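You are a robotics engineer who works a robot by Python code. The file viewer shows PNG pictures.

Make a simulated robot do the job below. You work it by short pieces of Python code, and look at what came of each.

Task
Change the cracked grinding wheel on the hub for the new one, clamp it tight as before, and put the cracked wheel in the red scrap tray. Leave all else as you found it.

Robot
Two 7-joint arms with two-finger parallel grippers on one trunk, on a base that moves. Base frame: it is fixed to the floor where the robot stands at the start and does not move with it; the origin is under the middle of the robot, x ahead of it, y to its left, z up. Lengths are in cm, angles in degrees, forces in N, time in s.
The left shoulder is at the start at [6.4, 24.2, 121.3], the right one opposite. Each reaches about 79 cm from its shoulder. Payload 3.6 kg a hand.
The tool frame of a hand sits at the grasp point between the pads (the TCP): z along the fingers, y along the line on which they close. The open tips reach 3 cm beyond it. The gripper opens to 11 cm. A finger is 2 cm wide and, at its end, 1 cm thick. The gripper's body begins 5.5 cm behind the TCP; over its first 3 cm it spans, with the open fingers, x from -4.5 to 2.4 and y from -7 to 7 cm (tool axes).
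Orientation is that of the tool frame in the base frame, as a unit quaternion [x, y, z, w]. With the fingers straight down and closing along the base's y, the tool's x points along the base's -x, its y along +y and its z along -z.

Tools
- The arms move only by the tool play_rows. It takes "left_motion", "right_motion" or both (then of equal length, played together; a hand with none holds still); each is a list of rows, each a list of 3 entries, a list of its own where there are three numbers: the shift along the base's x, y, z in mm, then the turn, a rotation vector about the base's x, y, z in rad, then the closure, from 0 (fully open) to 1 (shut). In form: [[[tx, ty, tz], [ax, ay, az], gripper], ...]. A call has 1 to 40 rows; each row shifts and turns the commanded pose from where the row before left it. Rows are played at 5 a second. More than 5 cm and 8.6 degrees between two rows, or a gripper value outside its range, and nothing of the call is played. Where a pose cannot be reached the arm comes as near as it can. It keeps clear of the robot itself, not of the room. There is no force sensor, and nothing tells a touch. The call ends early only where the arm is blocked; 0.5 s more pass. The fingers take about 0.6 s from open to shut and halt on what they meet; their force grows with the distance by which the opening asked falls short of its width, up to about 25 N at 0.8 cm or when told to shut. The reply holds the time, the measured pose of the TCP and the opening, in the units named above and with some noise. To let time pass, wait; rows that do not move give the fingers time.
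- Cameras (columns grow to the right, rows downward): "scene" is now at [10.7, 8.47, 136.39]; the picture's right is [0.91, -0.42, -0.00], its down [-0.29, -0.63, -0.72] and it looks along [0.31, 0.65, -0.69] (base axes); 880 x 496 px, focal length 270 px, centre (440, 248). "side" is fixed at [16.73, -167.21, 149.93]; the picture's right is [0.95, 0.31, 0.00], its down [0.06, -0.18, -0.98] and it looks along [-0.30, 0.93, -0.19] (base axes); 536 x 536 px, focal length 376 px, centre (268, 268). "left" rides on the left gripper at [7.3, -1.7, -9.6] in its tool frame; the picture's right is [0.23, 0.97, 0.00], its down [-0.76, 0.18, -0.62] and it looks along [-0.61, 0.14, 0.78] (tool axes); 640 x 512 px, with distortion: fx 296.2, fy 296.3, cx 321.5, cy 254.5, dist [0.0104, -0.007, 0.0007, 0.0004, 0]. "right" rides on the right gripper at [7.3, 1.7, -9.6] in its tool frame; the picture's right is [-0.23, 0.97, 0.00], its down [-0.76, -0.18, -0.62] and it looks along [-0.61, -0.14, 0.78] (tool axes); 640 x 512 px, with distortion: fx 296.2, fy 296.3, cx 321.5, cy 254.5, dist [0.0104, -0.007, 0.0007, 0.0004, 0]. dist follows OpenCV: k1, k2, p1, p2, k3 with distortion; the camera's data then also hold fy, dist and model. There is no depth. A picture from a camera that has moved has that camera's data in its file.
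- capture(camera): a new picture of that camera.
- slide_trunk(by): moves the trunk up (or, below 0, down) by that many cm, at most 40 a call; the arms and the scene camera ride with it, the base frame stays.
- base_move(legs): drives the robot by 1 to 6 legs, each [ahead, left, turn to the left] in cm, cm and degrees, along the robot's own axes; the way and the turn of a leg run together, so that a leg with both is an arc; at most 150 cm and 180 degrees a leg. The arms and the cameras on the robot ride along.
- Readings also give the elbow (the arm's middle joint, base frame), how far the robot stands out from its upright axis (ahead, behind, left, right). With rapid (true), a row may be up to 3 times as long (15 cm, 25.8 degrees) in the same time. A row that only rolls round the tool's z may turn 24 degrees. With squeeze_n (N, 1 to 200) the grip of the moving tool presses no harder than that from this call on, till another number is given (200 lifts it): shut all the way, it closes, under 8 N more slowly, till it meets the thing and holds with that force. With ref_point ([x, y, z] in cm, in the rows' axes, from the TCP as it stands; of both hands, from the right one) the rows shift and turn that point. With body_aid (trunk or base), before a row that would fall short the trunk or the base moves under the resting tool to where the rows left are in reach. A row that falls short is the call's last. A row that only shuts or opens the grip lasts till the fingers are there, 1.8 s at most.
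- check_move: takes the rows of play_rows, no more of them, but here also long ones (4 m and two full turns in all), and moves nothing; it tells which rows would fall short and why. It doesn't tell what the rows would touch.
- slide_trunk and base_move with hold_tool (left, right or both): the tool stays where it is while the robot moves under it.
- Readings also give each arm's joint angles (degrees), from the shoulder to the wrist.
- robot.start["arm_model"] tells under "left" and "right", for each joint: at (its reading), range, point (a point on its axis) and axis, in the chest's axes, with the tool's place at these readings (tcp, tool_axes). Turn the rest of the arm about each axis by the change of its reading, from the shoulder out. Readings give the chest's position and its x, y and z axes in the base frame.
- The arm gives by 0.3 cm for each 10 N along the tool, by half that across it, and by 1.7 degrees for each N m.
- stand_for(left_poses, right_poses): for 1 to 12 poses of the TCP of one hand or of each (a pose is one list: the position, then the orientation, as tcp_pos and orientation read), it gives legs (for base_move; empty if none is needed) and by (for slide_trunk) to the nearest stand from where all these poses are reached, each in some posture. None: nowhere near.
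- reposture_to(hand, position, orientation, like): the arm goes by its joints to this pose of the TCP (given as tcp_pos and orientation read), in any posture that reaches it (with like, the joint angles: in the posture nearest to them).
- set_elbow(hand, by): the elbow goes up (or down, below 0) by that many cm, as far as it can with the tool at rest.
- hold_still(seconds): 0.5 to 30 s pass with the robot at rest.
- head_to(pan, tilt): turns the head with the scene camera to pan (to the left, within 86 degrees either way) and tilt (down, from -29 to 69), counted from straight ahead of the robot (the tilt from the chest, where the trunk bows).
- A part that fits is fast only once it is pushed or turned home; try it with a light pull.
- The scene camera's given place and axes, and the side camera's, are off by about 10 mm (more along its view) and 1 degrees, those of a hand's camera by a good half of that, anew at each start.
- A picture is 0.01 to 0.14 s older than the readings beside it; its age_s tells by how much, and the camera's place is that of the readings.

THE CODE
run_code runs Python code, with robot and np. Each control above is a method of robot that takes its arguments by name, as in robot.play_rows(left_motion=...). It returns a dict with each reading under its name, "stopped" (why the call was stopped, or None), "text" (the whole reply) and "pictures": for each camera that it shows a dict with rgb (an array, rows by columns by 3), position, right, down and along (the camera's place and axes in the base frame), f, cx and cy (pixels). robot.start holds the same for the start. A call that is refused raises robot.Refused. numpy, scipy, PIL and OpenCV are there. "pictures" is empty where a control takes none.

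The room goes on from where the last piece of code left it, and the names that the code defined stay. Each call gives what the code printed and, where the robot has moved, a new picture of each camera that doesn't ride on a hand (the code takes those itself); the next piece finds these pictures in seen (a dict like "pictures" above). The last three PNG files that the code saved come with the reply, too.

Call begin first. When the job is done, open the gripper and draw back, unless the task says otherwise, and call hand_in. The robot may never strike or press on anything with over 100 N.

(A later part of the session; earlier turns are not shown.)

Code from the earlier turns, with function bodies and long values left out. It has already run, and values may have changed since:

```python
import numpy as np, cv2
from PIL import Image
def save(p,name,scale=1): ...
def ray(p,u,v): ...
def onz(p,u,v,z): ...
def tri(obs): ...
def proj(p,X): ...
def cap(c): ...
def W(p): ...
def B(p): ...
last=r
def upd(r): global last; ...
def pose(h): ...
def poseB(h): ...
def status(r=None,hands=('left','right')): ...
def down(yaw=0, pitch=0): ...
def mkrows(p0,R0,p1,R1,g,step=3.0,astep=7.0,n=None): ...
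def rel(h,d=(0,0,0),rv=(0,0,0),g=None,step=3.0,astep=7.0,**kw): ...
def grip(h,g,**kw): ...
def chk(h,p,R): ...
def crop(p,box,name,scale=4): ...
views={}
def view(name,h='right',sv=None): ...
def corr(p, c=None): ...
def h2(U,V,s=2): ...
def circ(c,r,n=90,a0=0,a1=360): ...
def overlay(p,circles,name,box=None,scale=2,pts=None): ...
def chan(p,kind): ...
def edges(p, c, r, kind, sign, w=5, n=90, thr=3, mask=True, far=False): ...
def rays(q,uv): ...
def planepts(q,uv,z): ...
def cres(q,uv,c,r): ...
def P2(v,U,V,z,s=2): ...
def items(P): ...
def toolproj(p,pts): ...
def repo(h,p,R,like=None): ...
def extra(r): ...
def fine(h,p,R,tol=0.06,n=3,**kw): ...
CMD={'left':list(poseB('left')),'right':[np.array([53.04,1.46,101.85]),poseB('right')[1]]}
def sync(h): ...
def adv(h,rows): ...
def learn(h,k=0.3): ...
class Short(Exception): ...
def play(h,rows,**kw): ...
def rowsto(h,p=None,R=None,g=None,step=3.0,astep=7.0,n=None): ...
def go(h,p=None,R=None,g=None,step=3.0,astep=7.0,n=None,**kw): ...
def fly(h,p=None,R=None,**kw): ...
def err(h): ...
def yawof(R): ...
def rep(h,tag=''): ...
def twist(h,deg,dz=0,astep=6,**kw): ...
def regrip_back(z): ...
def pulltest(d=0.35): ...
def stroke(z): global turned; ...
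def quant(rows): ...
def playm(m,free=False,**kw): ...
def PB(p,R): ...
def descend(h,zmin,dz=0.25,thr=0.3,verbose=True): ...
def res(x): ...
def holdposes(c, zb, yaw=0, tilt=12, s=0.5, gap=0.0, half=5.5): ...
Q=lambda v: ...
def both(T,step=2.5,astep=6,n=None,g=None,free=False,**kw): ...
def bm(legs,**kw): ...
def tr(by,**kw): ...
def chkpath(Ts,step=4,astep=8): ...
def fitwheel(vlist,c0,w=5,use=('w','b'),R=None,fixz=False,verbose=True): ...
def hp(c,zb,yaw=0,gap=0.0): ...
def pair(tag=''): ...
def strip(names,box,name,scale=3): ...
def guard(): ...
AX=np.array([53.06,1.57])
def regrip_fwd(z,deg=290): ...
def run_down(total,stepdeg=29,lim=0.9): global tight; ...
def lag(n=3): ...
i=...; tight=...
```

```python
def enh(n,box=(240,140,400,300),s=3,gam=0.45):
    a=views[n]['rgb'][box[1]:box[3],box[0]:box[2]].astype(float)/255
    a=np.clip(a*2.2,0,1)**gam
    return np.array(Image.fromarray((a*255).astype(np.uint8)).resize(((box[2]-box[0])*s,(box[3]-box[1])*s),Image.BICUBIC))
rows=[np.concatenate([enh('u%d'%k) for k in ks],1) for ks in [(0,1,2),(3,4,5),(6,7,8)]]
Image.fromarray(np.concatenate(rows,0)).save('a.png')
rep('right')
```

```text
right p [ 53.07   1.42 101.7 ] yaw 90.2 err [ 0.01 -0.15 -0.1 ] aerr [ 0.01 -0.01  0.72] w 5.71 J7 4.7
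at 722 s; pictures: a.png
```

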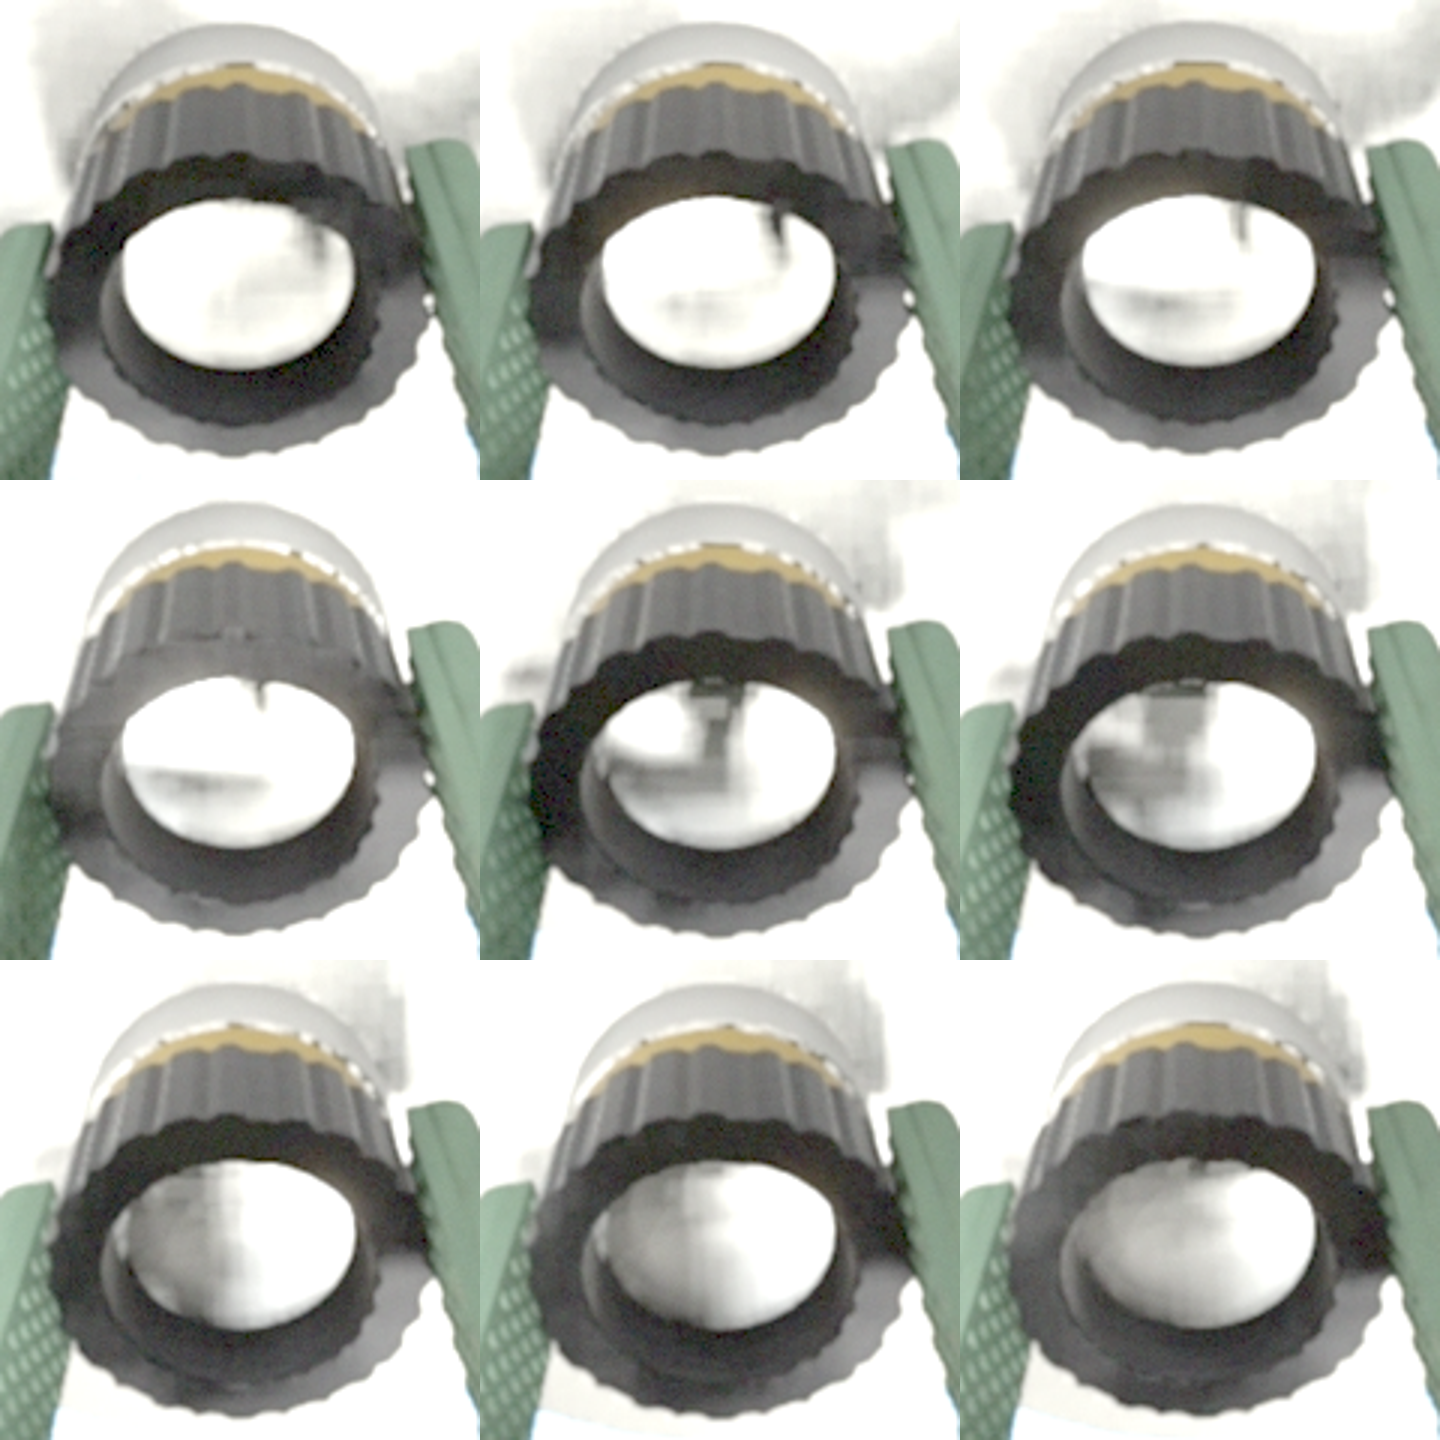

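```python
for i in range(6):
    twist('right',-4,dz=0);tight+=4
    a=lag(3);print(tight,a,err('right')[0],last['right_grip_width'])
    view('v%d'%i,'right')
    if a[2]>2.2: break
view('v9l','left')
ks=['v%d'%k for k in range(i+1)]
ks+= [ks[-1]]*(6-len(ks))
rows=[np.concatenate([enh(k) for k in kk],1) for kk in [ks[:3],ks[3:]]]
Image.fromarray(np.concatenate(rows,0)).save('b.png')
strip(['u9l','v9l'],(100,100,500,400),'a.png',2)
```

```text
1484 [-0.13  0.18  1.09] [-0.04  0.08 -0.18] 5.74
1488 [0.17 0.14 0.49] [-0.15 -0.07 -0.11] 5.71
1492 [0.04 0.05 0.79] [ 0.17  0.22 -0.16] 5.73
1496 [-0.1   0.07  1.28] [-0.11 -0.1  -0.06] 5.75
1500 [ 0.07 -0.02  0.92] [ 0.02  0.11 -0.18] 5.76
1504 [0.07 0.06 0.85] [ 0.02  0.09 -0.19] 5.75
at 738 s; pictures: scene, side, b.png, a.png
```

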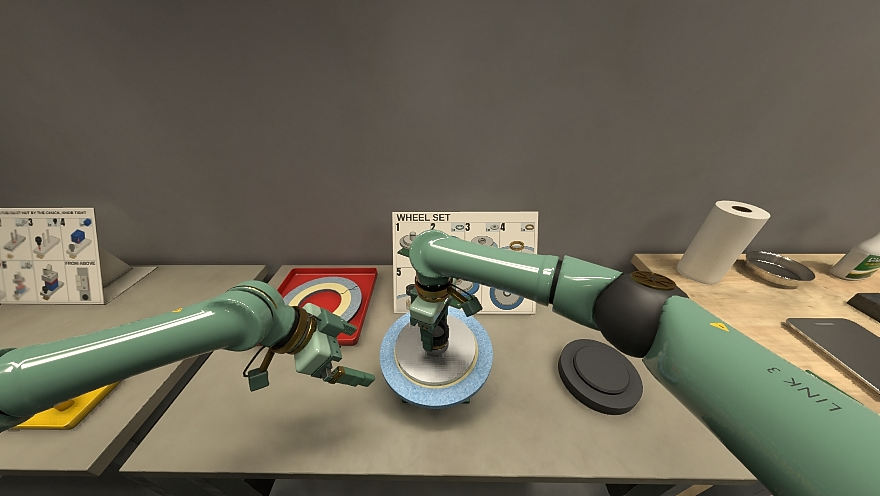

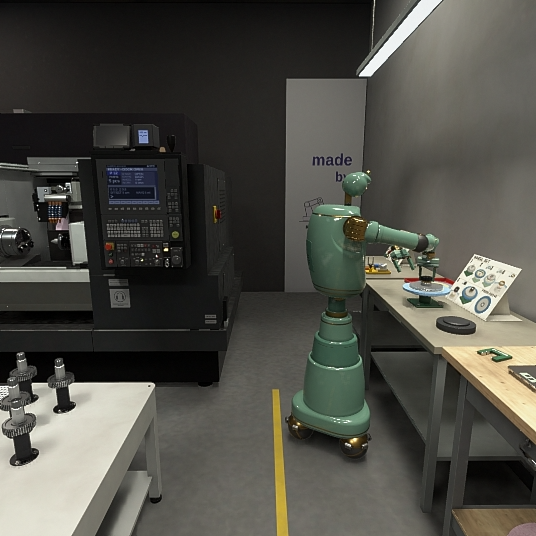

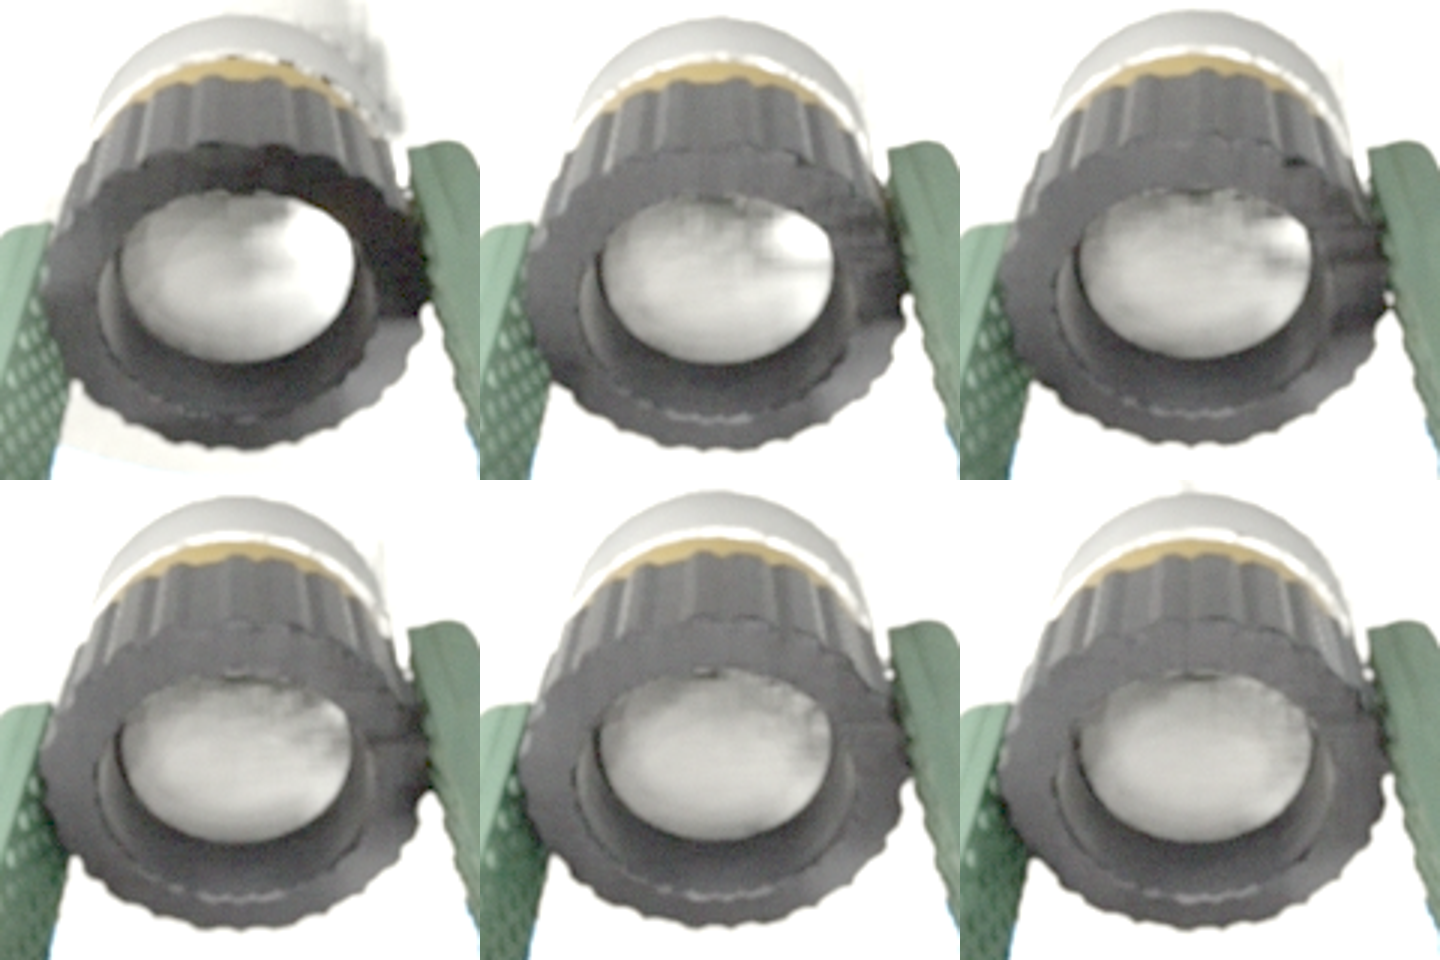

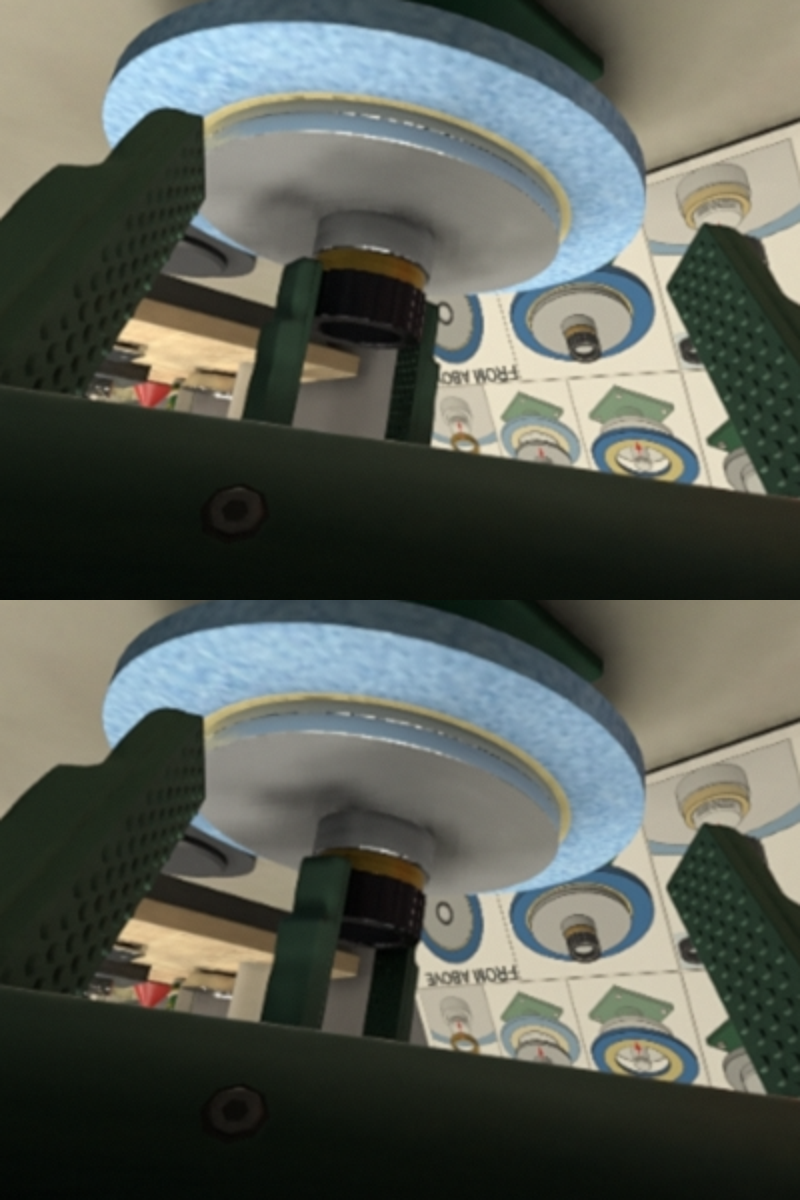

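```python
twist('right',1.0)
grip('right',0.3,squeeze_n=200)
twist('right',60,astep=20)
go('right',[*AX,101.8],None,step=0.3)
grip('right',0.42);grip('right',1.0,squeeze_n=200);rep('right','shut')
print('base',lag(3))
view('w0','right')
for i in range(5):
    twist('right',-3,dz=0)
    a=lag(3);print(i,a,err('right')[0],last['right_grip_width'])
    view('w%d'%(i+1),'right')
ks=['w%d'%k for k in range(6)]
rows=[np.concatenate([enh(k) for k in kk],1) for kk in [ks[:3],ks[3:]]]
Image.fromarray(np.concatenate(rows,0)).save('b.png')
```

```text
shut right p [ 53.05   1.5  101.67] yaw 126.0 err [-0.01 -0.07 -0.13] aerr [ 0.09  0.12 -0.36] w 5.75 J7 -30.1
base [ 0.09  0.12 -0.46]
0 [0.24 0.05 0.23] [ 0.15 -0.02 -0.26] 5.71
1 [0.31 0.19 0.65] [ 0.13  0.01 -0.22] 5.72
2 [0.2  0.17 1.22] [ 0.14 -0.04 -0.24] 5.7
3 [0.26 0.11 0.89] [-0.01  0.06 -0.23] 5.76
4 [0.42 0.16 0.59] [-0.03  0.08 -0.23] 5.74
at 757 s; pictures: scene, side, b.png
```

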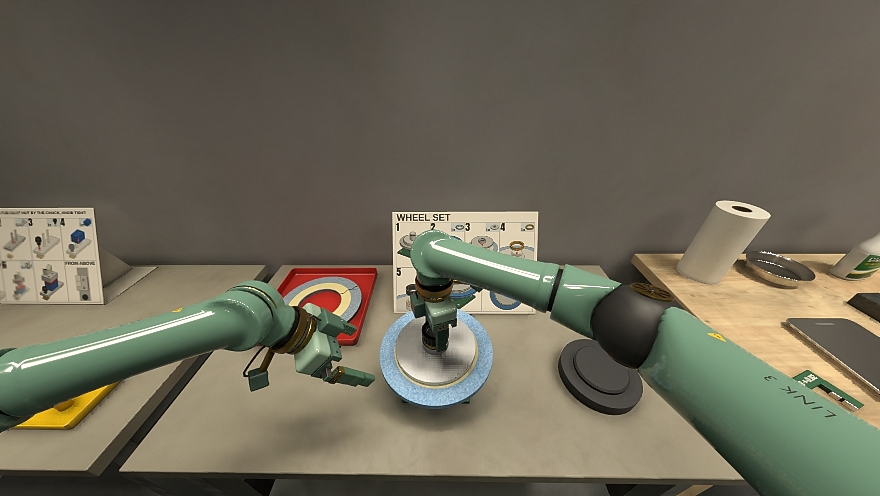

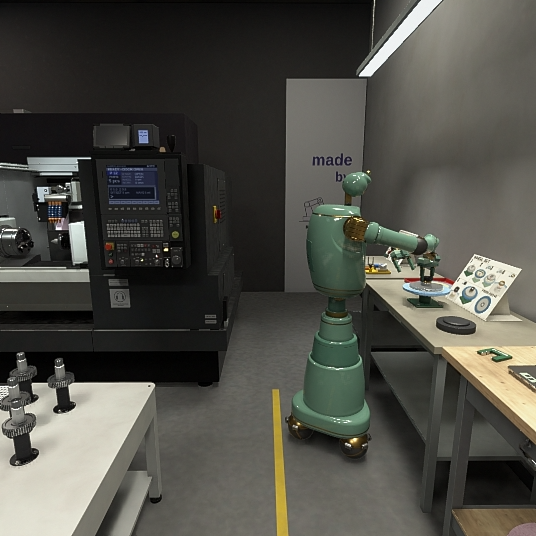

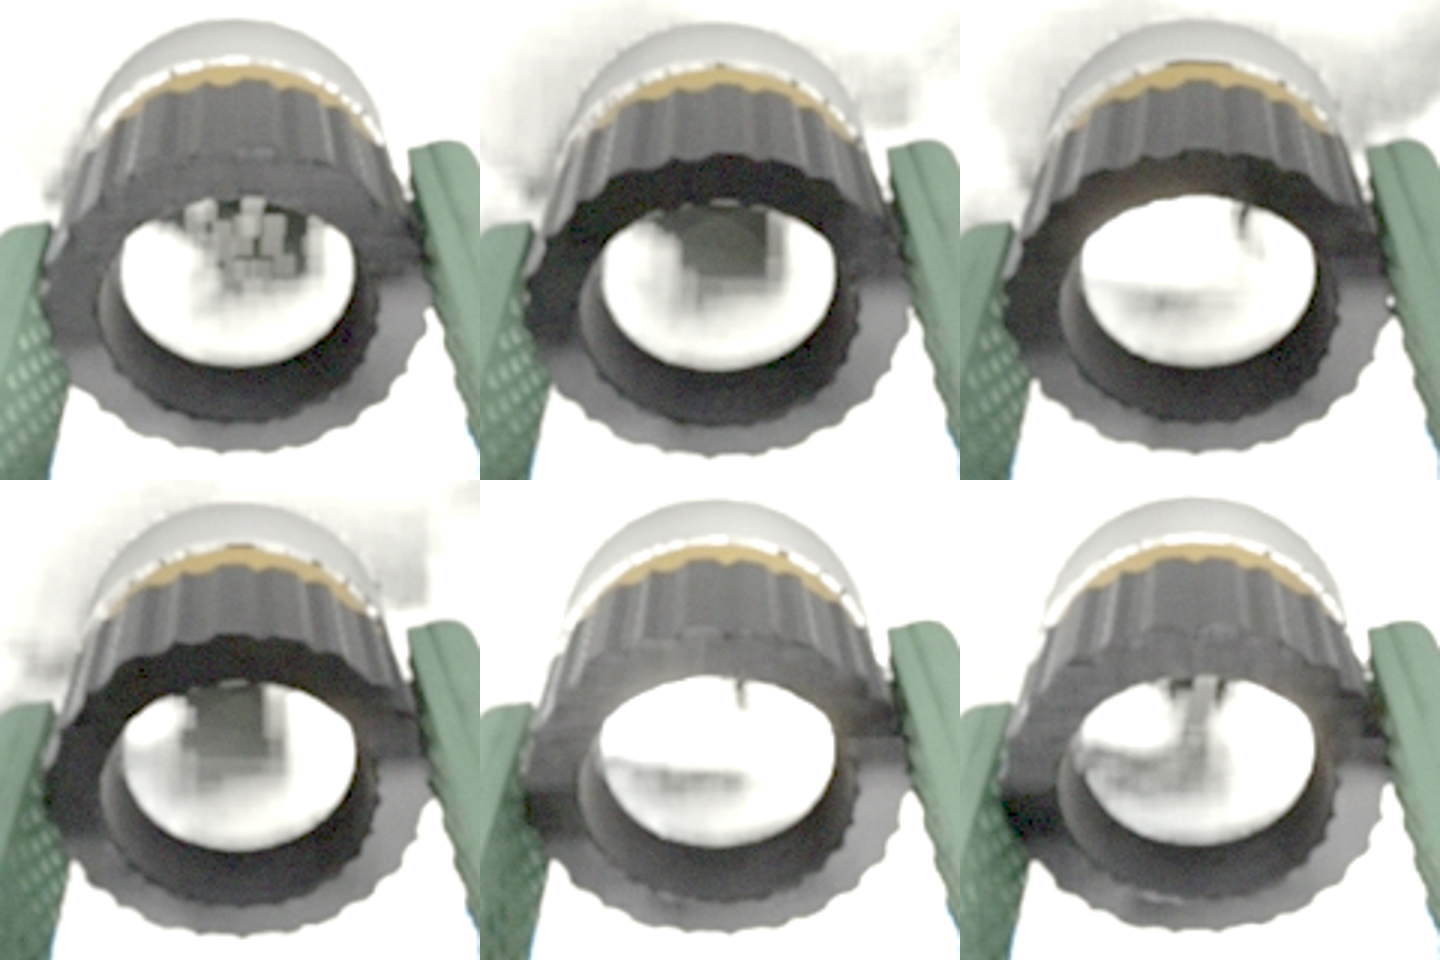

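```python
twist('right',1.0)
grip('right',0.3)
rep('right')
p1=views['n1']; print(p1['tcp'], p1['position'], p1['along'])
yaw_now=np.degrees(np.arctan2(*(CMD['right'][1].as_matrix()[[1,0],1])))
print('cmd y-axis angle',yaw_now, np.round(down(-70,0).as_matrix(),2) if True else '')
```

```text
right p [ 53.11   1.56 101.5 ] yaw 112.0 err [ 0.05 -0.   -0.3 ] aerr [ 0.34  0.18 -0.38] w 7.73 J7 -16.8
(array([ 37.72,  55.71, 101.87]), Rotation.from_matrix(array([[-0.62,  0.79,  0.  ],
                            [ 0.79,  0.62, -0.01],
                            [-0.01, -0.  , -1.  ]]))) [ 34.64  62.57 111.45] [ 0.27 -0.57 -0.78]
cmd y-axis angle -157.5733160519549 [[-0.34  0.94  0.  ]
 [ 0.94  0.34  0.  ]
 [ 0.    0.   -1.  ]]
at 758 s; pictures: scene, side
```

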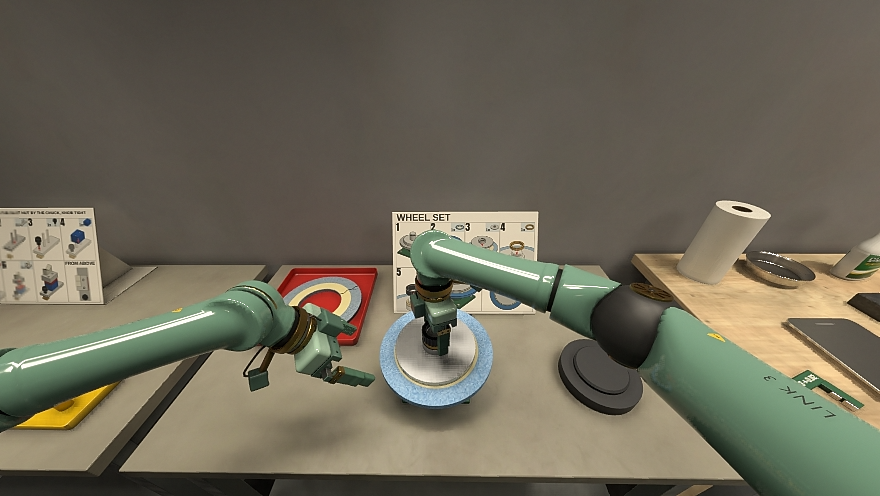

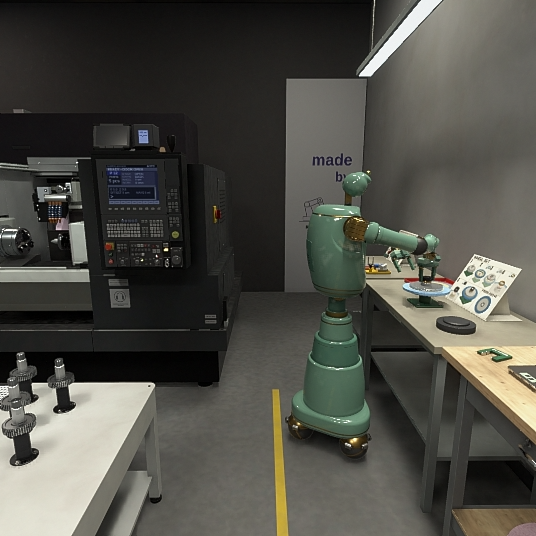

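```python
rel('right',(0,0,0.15))
twist('right',-182.4,astep=20)
go('right',[*AX,101.9],down(-70,0),step=0.3)
rep('right')
view('f1','right');view('f1l','left')
print(views['f1']['tcp'][0],views['f1']['position'],views['n1']['position'])
Image.fromarray(np.concatenate([enh('n1',s=4),enh('f1',s=4)],1)).save('a.png')
strip(['n0l','f1l'],(180,130,400,330),'b.png',3)
Image.fromarray(np.concatenate([views['n1']['rgb'],views['f1']['rgb']],1)).save('c.png')
```

```text
right p [ 53.16   1.63 101.75] yaw -69.9 err [ 0.1   0.06 -0.15] aerr [-0.33 -0.19  0.15] w 7.73 J7 159.7
[ 37.84  55.86 101.75] [ 34.67  62.57 111.32] [ 34.64  62.57 111.45]
at 763 s; pictures: scene, side, a.png, b.png, c.png
```

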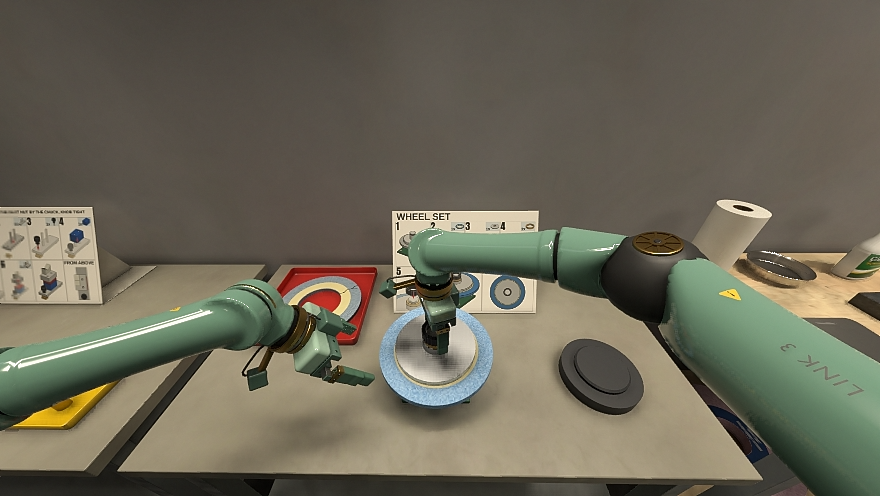

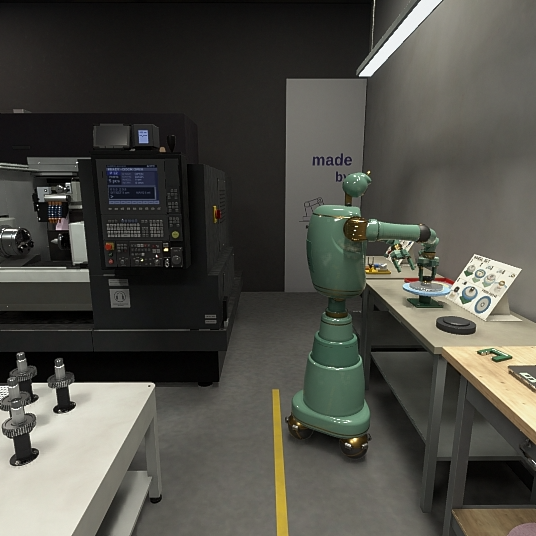

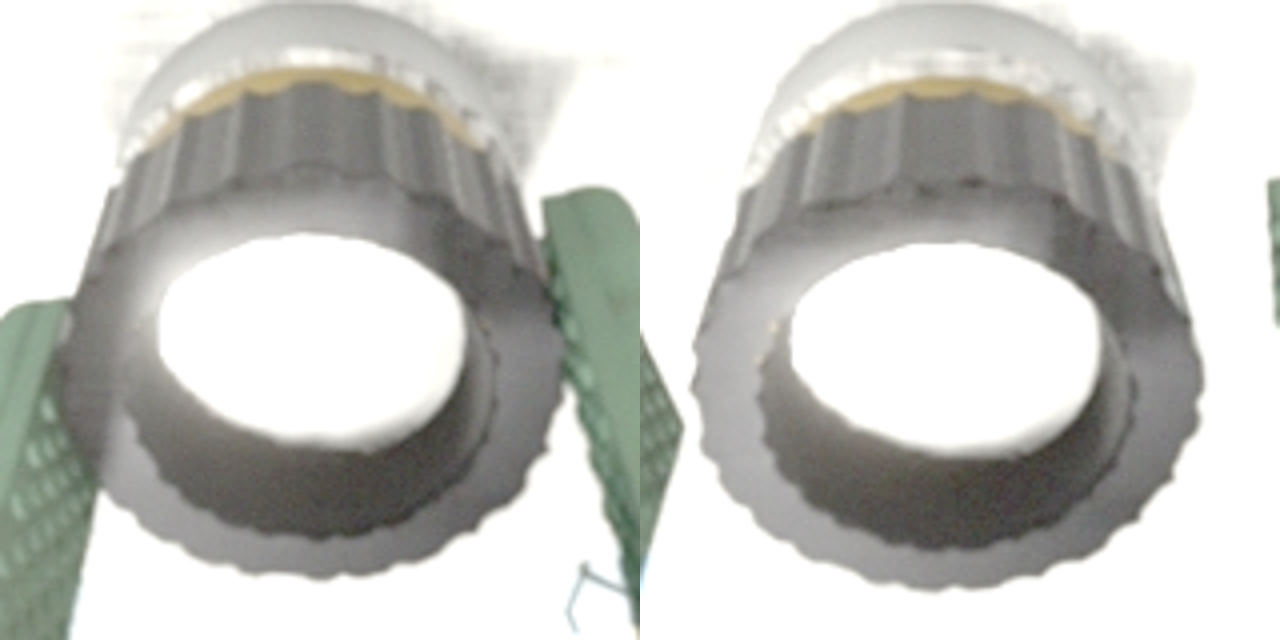

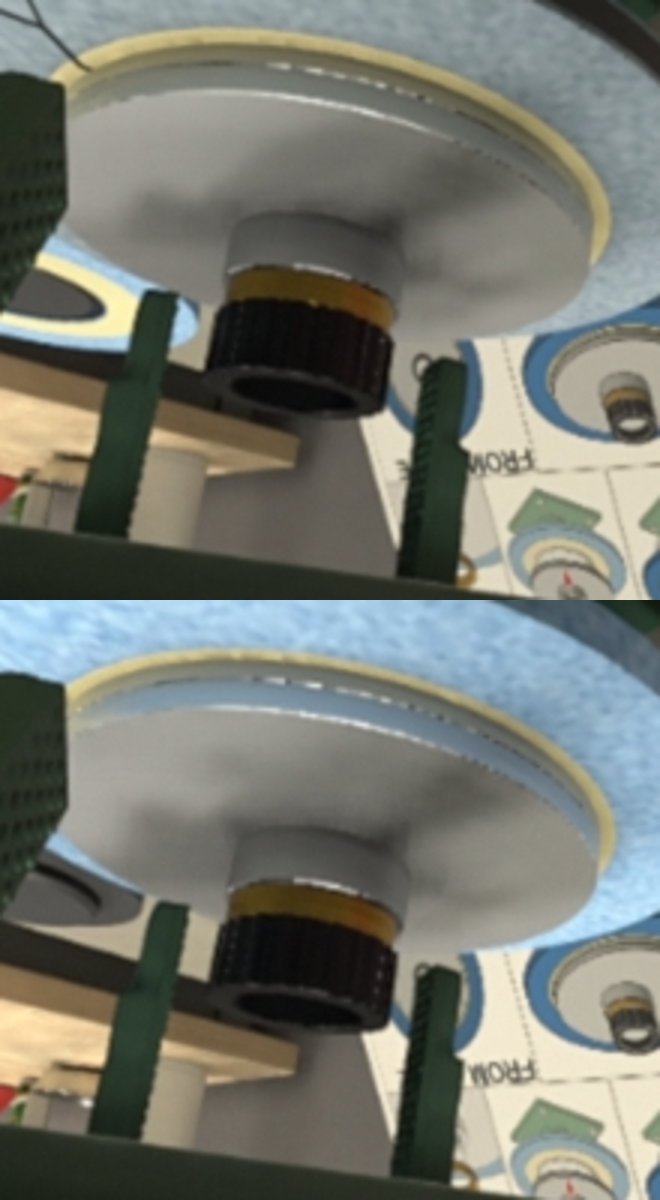

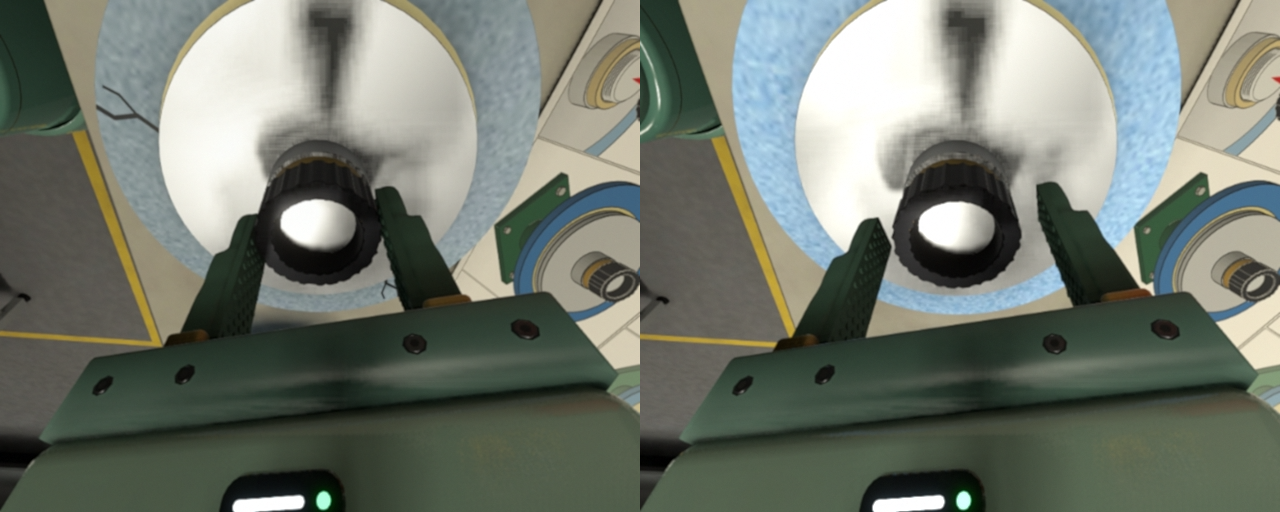

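```python
print(list(views.keys()))
for k in views:
    if k.startswith('n') and views[k].get('hand')=='right':
        p,R=views[k]['tcp']; print(k,p,np.round(np.degrees(np.arctan2(R.as_matrix()[1,1],R.as_matrix()[0,1]))-90-17.9,1))
```

```text
['r0', 'r70', 'r-70', 'r30', 'rs1', 'V1', 'rn1', 'l1', 'l2', 'l0', 'l-80', 'l60', 'l3', 'ls1', 'n0', 'n0l', 'n1', 'n2', 'n3', 'n3l', 'n4', 'n4l', 'n5', 'n5l', 'n6l', 'n6', 'n7l', 'n7', 'n8l', 'n8', 'n9l', 'n9', 'n10l', 'n10', 'n11l', 'n11', 't1', 't2', 't3', 'rs2', 'g0', 'g1', 'g1r', 'g2', 'g3r', 'g4', 'g5', 'g6', 'g7', 'f1', 'f1r', 'f2', 'f3', 'f3r', 'f4r', 'f4', 'f5', 'f6', 'f7', 'w1', 'tr1', 'tr1l', 'tr2', 'tr2l', 'h1r', 'h1l', 'h2r', 'h2l', 'h3r', 'h3l', 'h4r', 'h4l', 'h5r', 'h5l', 'h6r', 'h6l', 'h7r', 'h7l', 'h8r', 'h8l', 'tmp', 'h9r', 'h9l', 'b1r', 'b1l', 'b2r', 'b2l', 'k1r', 'k1l', 'k2r', 'k2l', 'k3r', 'k3l', 'k4r', 'k4l', 'k5r', 'k5l', 'k6r', 'k6l', 'm0', 'm1', 'm2', 'm3', 'm3r', 'm4', 'm4r', 'q1', 'q2', 'q3', 'q3r', 'q4', 'q4r', 'u0l', 'u1', 'u2', 'u3', 'u3l', 'u4', 'u4l', 'u5', 'u5l', 'u6', 'u6l', 't0', 't0l', 't1l', 't2l', 'u0', 'u7', 'u8', 'u9l', 'v0', 'v1', 'v2', 'v3', 'v4', 'v5', 'v9l', 'w0', 'w2', 'w3', 'w4', 'w5', 'f1l']
n0 [ 37.81  56.02 102.03] -70.1
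n1 [ 37.72  55.71 101.87] -69.7
n2 [ 37.73  55.72 101.86] -49.5
n3 [ 37.61  55.88 101.96] 70.2
n4 [ 37.59  55.7  102.03] -139.7
n5 [ 37.74  55.66 102.36] -139.7
n6 [ 37.66  55.75 102.22] -139.7
n7 [ 37.69  55.68 102.2 ] -139.7
n8 [ 37.71  55.85 102.38] -139.6
n9 [ 37.64  55.68 102.42] -139.4
n10 [ 37.77  55.9  102.55] -119.7
n11 [ 37.6   55.66 104.18] -119.7
at 763 s; pictures: none, as the robot has not moved
```

```python
Image.fromarray(np.concatenate([enh(k) for k in ['n1','n2','n3']],1)).save('a.png')
```

```text
at 763 s; pictures: a.png
```

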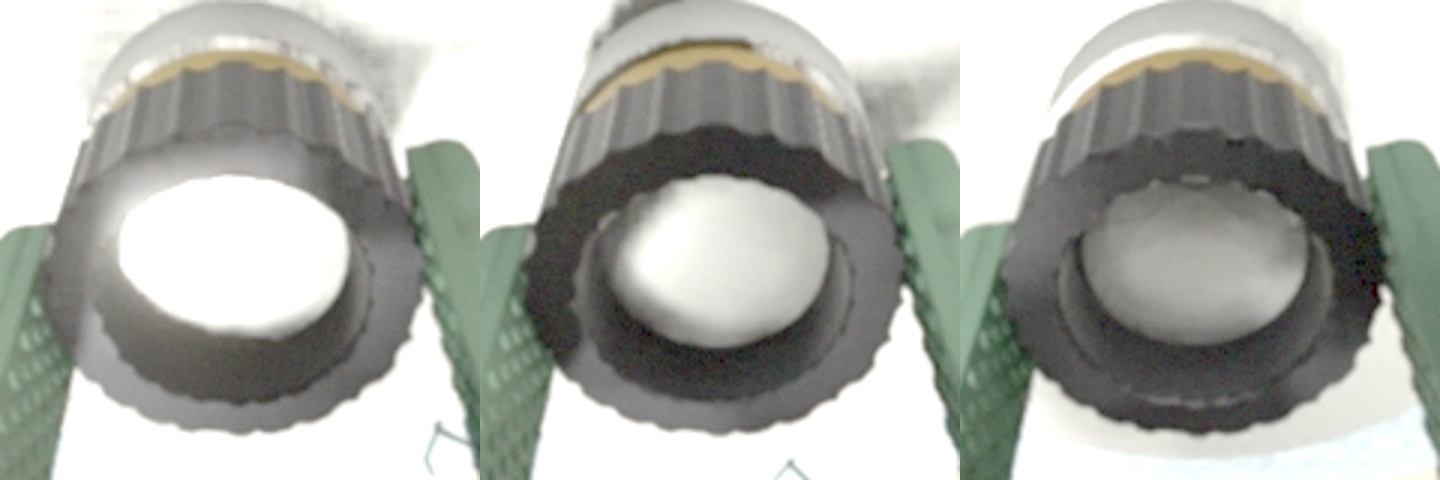

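```python
twist('right',69,astep=20)
go('right',[*AX,101.8],None,step=0.3)
grip('right',0.42);grip('right',1.0);rep('right','shut')
print('base',lag(2))
view('x0','right')
for i in range(5):
    twist('right',-3,dz=0)
    a=lag(2);print(i,a,err('right')[0],last['right_grip_width'])
    view('x%d'%(i+1),'right')
ks=['x%d'%k for k in range(6)]
rows=[np.concatenate([enh(k) for k in kk],1) for kk in [ks[:3],ks[3:]]]
Image.fromarray(np.concatenate(rows,0)).save('b.png')
```

```text
shut right p [ 53.23   1.65 101.62] yaw -1.1 err [ 0.17  0.08 -0.18] aerr [-0.1   0.   -0.09] w 5.71 J7 93.3
base [-0.2   0.13 -0.09]
0 [-0.14  0.13  1.16] [ 0.21  0.06 -0.06] 5.73
1 [-0.08  0.12  0.78] [ 0.05  0.05 -0.19] 5.71
2 [-0.12 -0.28  0.66] [ 0.08  0.02 -0.25] 5.71
3 [ 0.01 -0.02  0.65] [ 0.05  0.02 -0.23] 5.69
4 [ 0.05 -0.09  0.99] [ 0.07 -0.   -0.22] 5.71
at 778 s; pictures: scene, side, b.png
```

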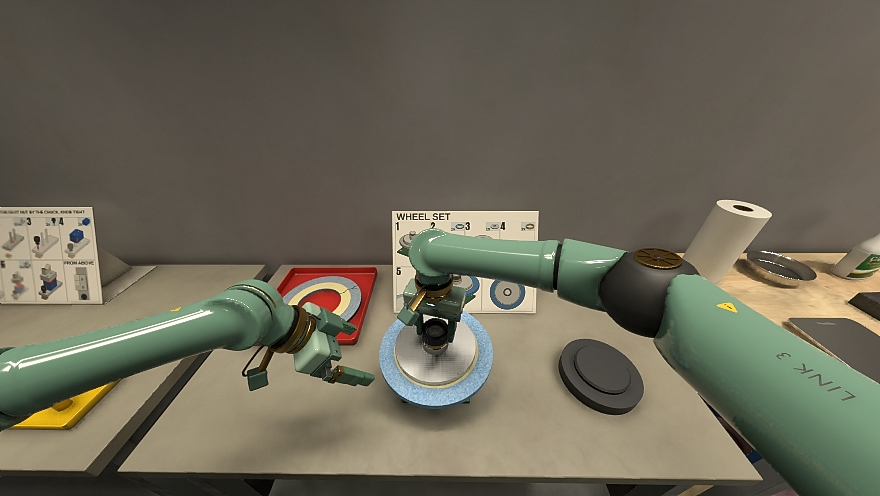

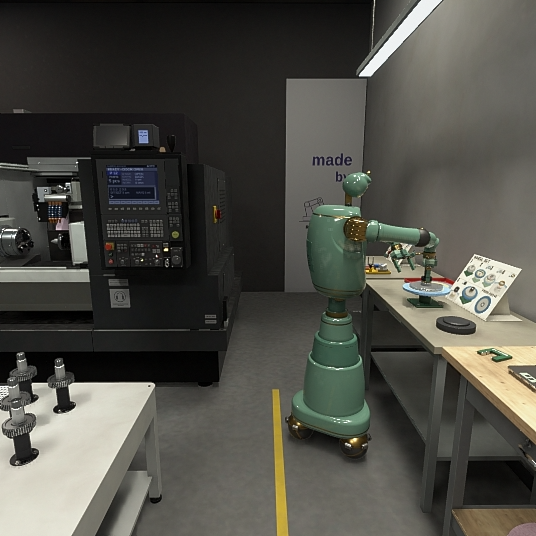

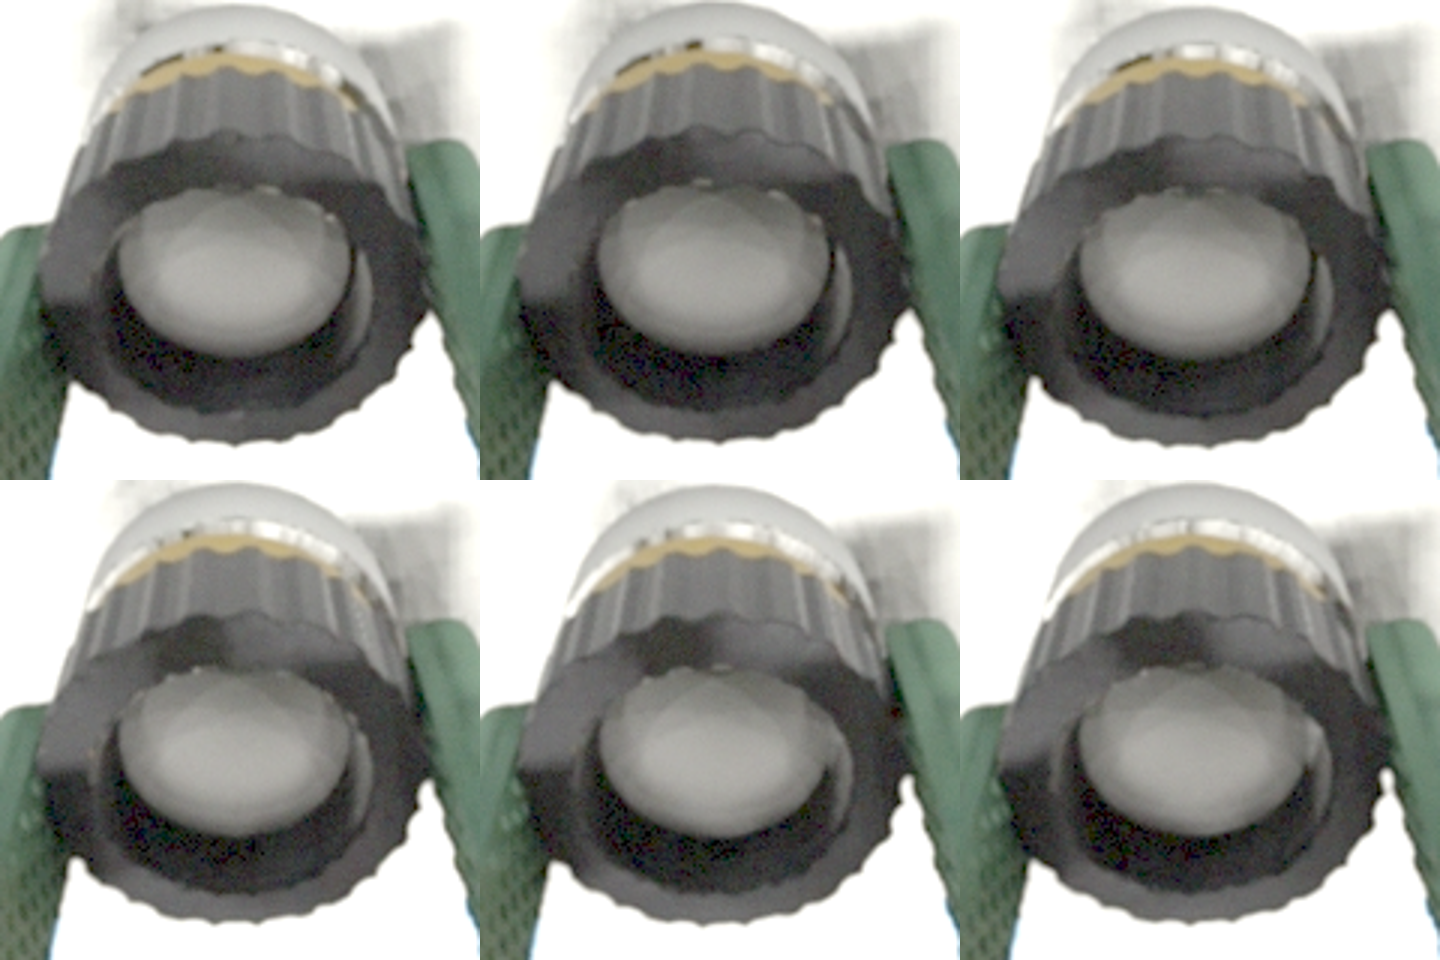

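```python
twist('right',0.8)
grip('right',0.3);grip('right',0.0)
rel('right',(0,0,11),step=2.0)
rep('right')
view('z1','right','a.png')
rel('left',(-3,6,8),step=2.0)
status()
```

```text
right p [ 53.01   1.58 112.6 ] yaw -15.3 err [-0.05  0.02 -0.2 ] aerr [-0.1   0.01 -0.15] w 10.99 J7 113.1
left B [ 43.14  23.11 111.94] x [-0.41  0.71 -0.57] y [0.87 0.5  0.  ] z [ 0.29 -0.49 -0.82] w 10.99 J [70.1, 74.6, -69.6, 127.3, 107.7, -67.2, 8.4] elb [ 17.58  53.25 127.05]
right B [ 53.14   1.63 112.58] x [-0.96  0.26  0.  ] y [ 0.26  0.96 -0.  ] z [-0. -0. -1.] w 10.99 J [98.5, 2.8, -95.4, 67.7, 129.8, -105.5, 113.0] elb [ 38.   -22.86 132.71]
t 783.7 stopped None chest [  4.85  -0.17 130.58]
at 784 s; pictures: scene, side, a.png
```

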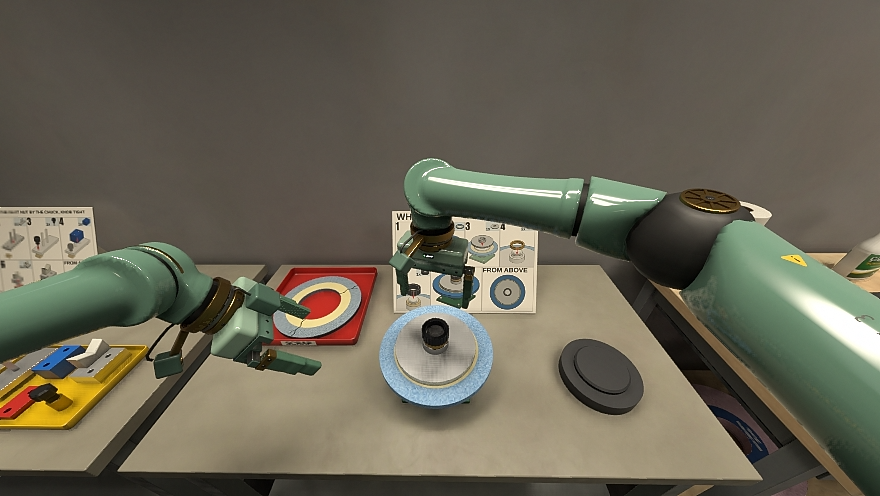

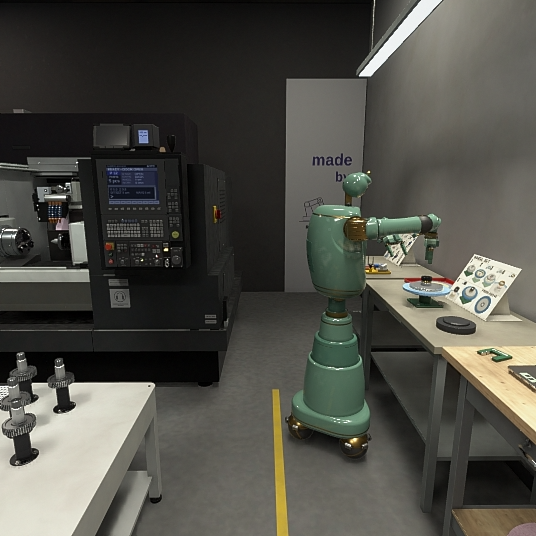

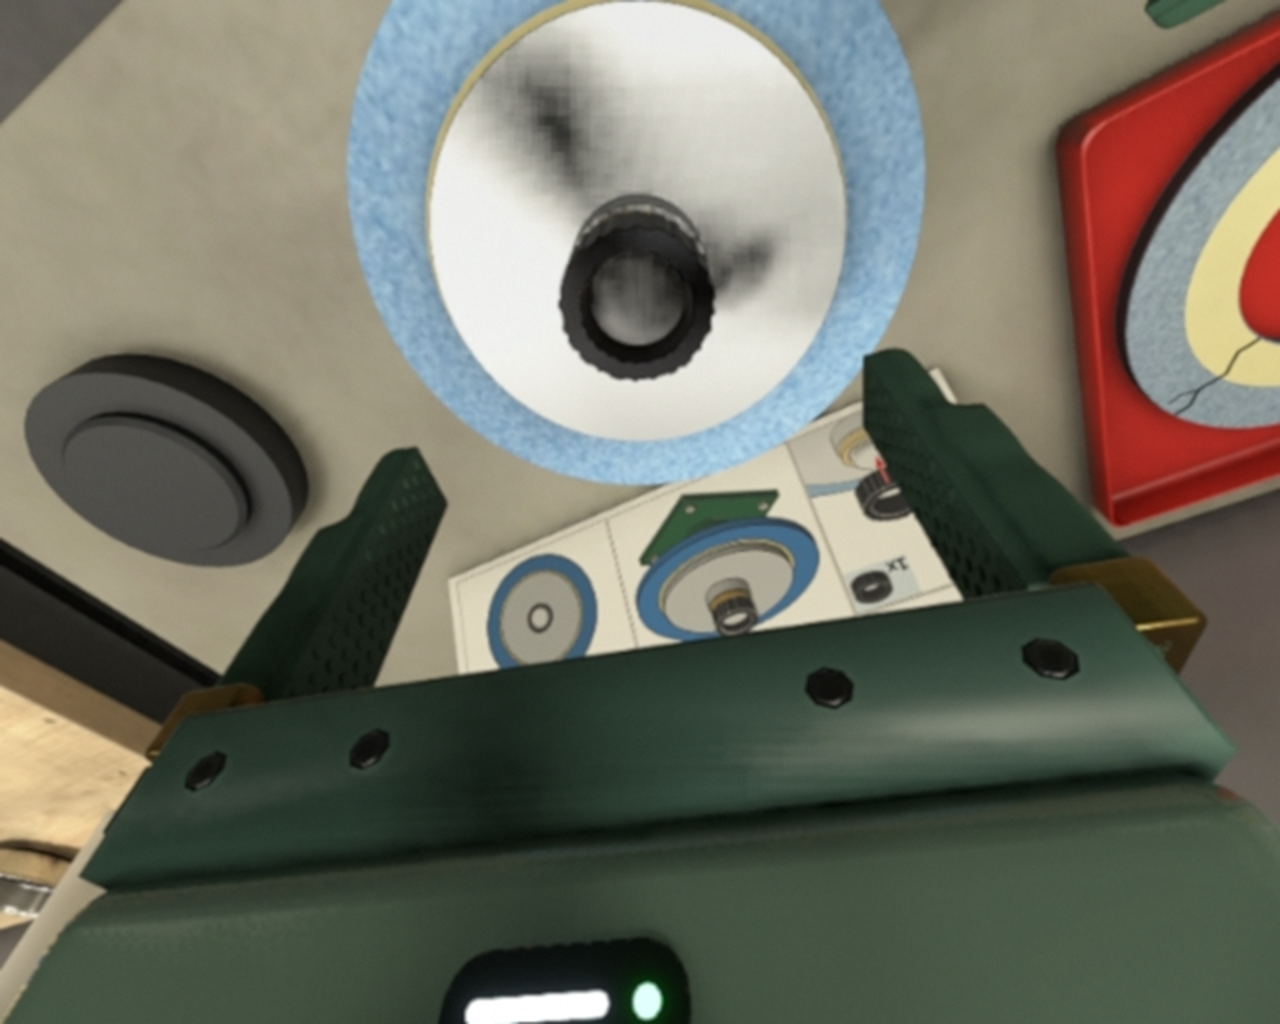

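```python
rel('right',(-13,-26,0),step=3.0)
rel('left',(-4,12,0),step=3.0)
status()
upd(robot.hold_still(seconds=2.0))
p=cap('scene'); crop(p,(230,190,680,440),'a.png',3)
Image.fromarray(robot.start['pictures']['scene']['rgb']).save('b.png')
```

```text
left B [ 39.04  35.09 111.89] x [-0.41  0.71 -0.57] y [0.87 0.5  0.  ] z [ 0.29 -0.5  -0.82] w 10.99 J [64.9, 96.0, -68.9, 123.2, 127.5, -62.8, -23.8] elb [  6.76  55.17 131.42]
right B [ 40.04 -24.24 112.57] x [-0.96  0.26  0.  ] y [ 0.26  0.96 -0.  ] z [-0. -0. -1.] w 10.99 J [103.9, 57.7, -99.6, 124.1, 126.7, -104.2, 113.7] elb [ 25.7  -49.37 133.37]
t 787.8 stopped None chest [  4.8   -0.16 130.58]
at 790 s; pictures: scene, side, a.png, b.png
```

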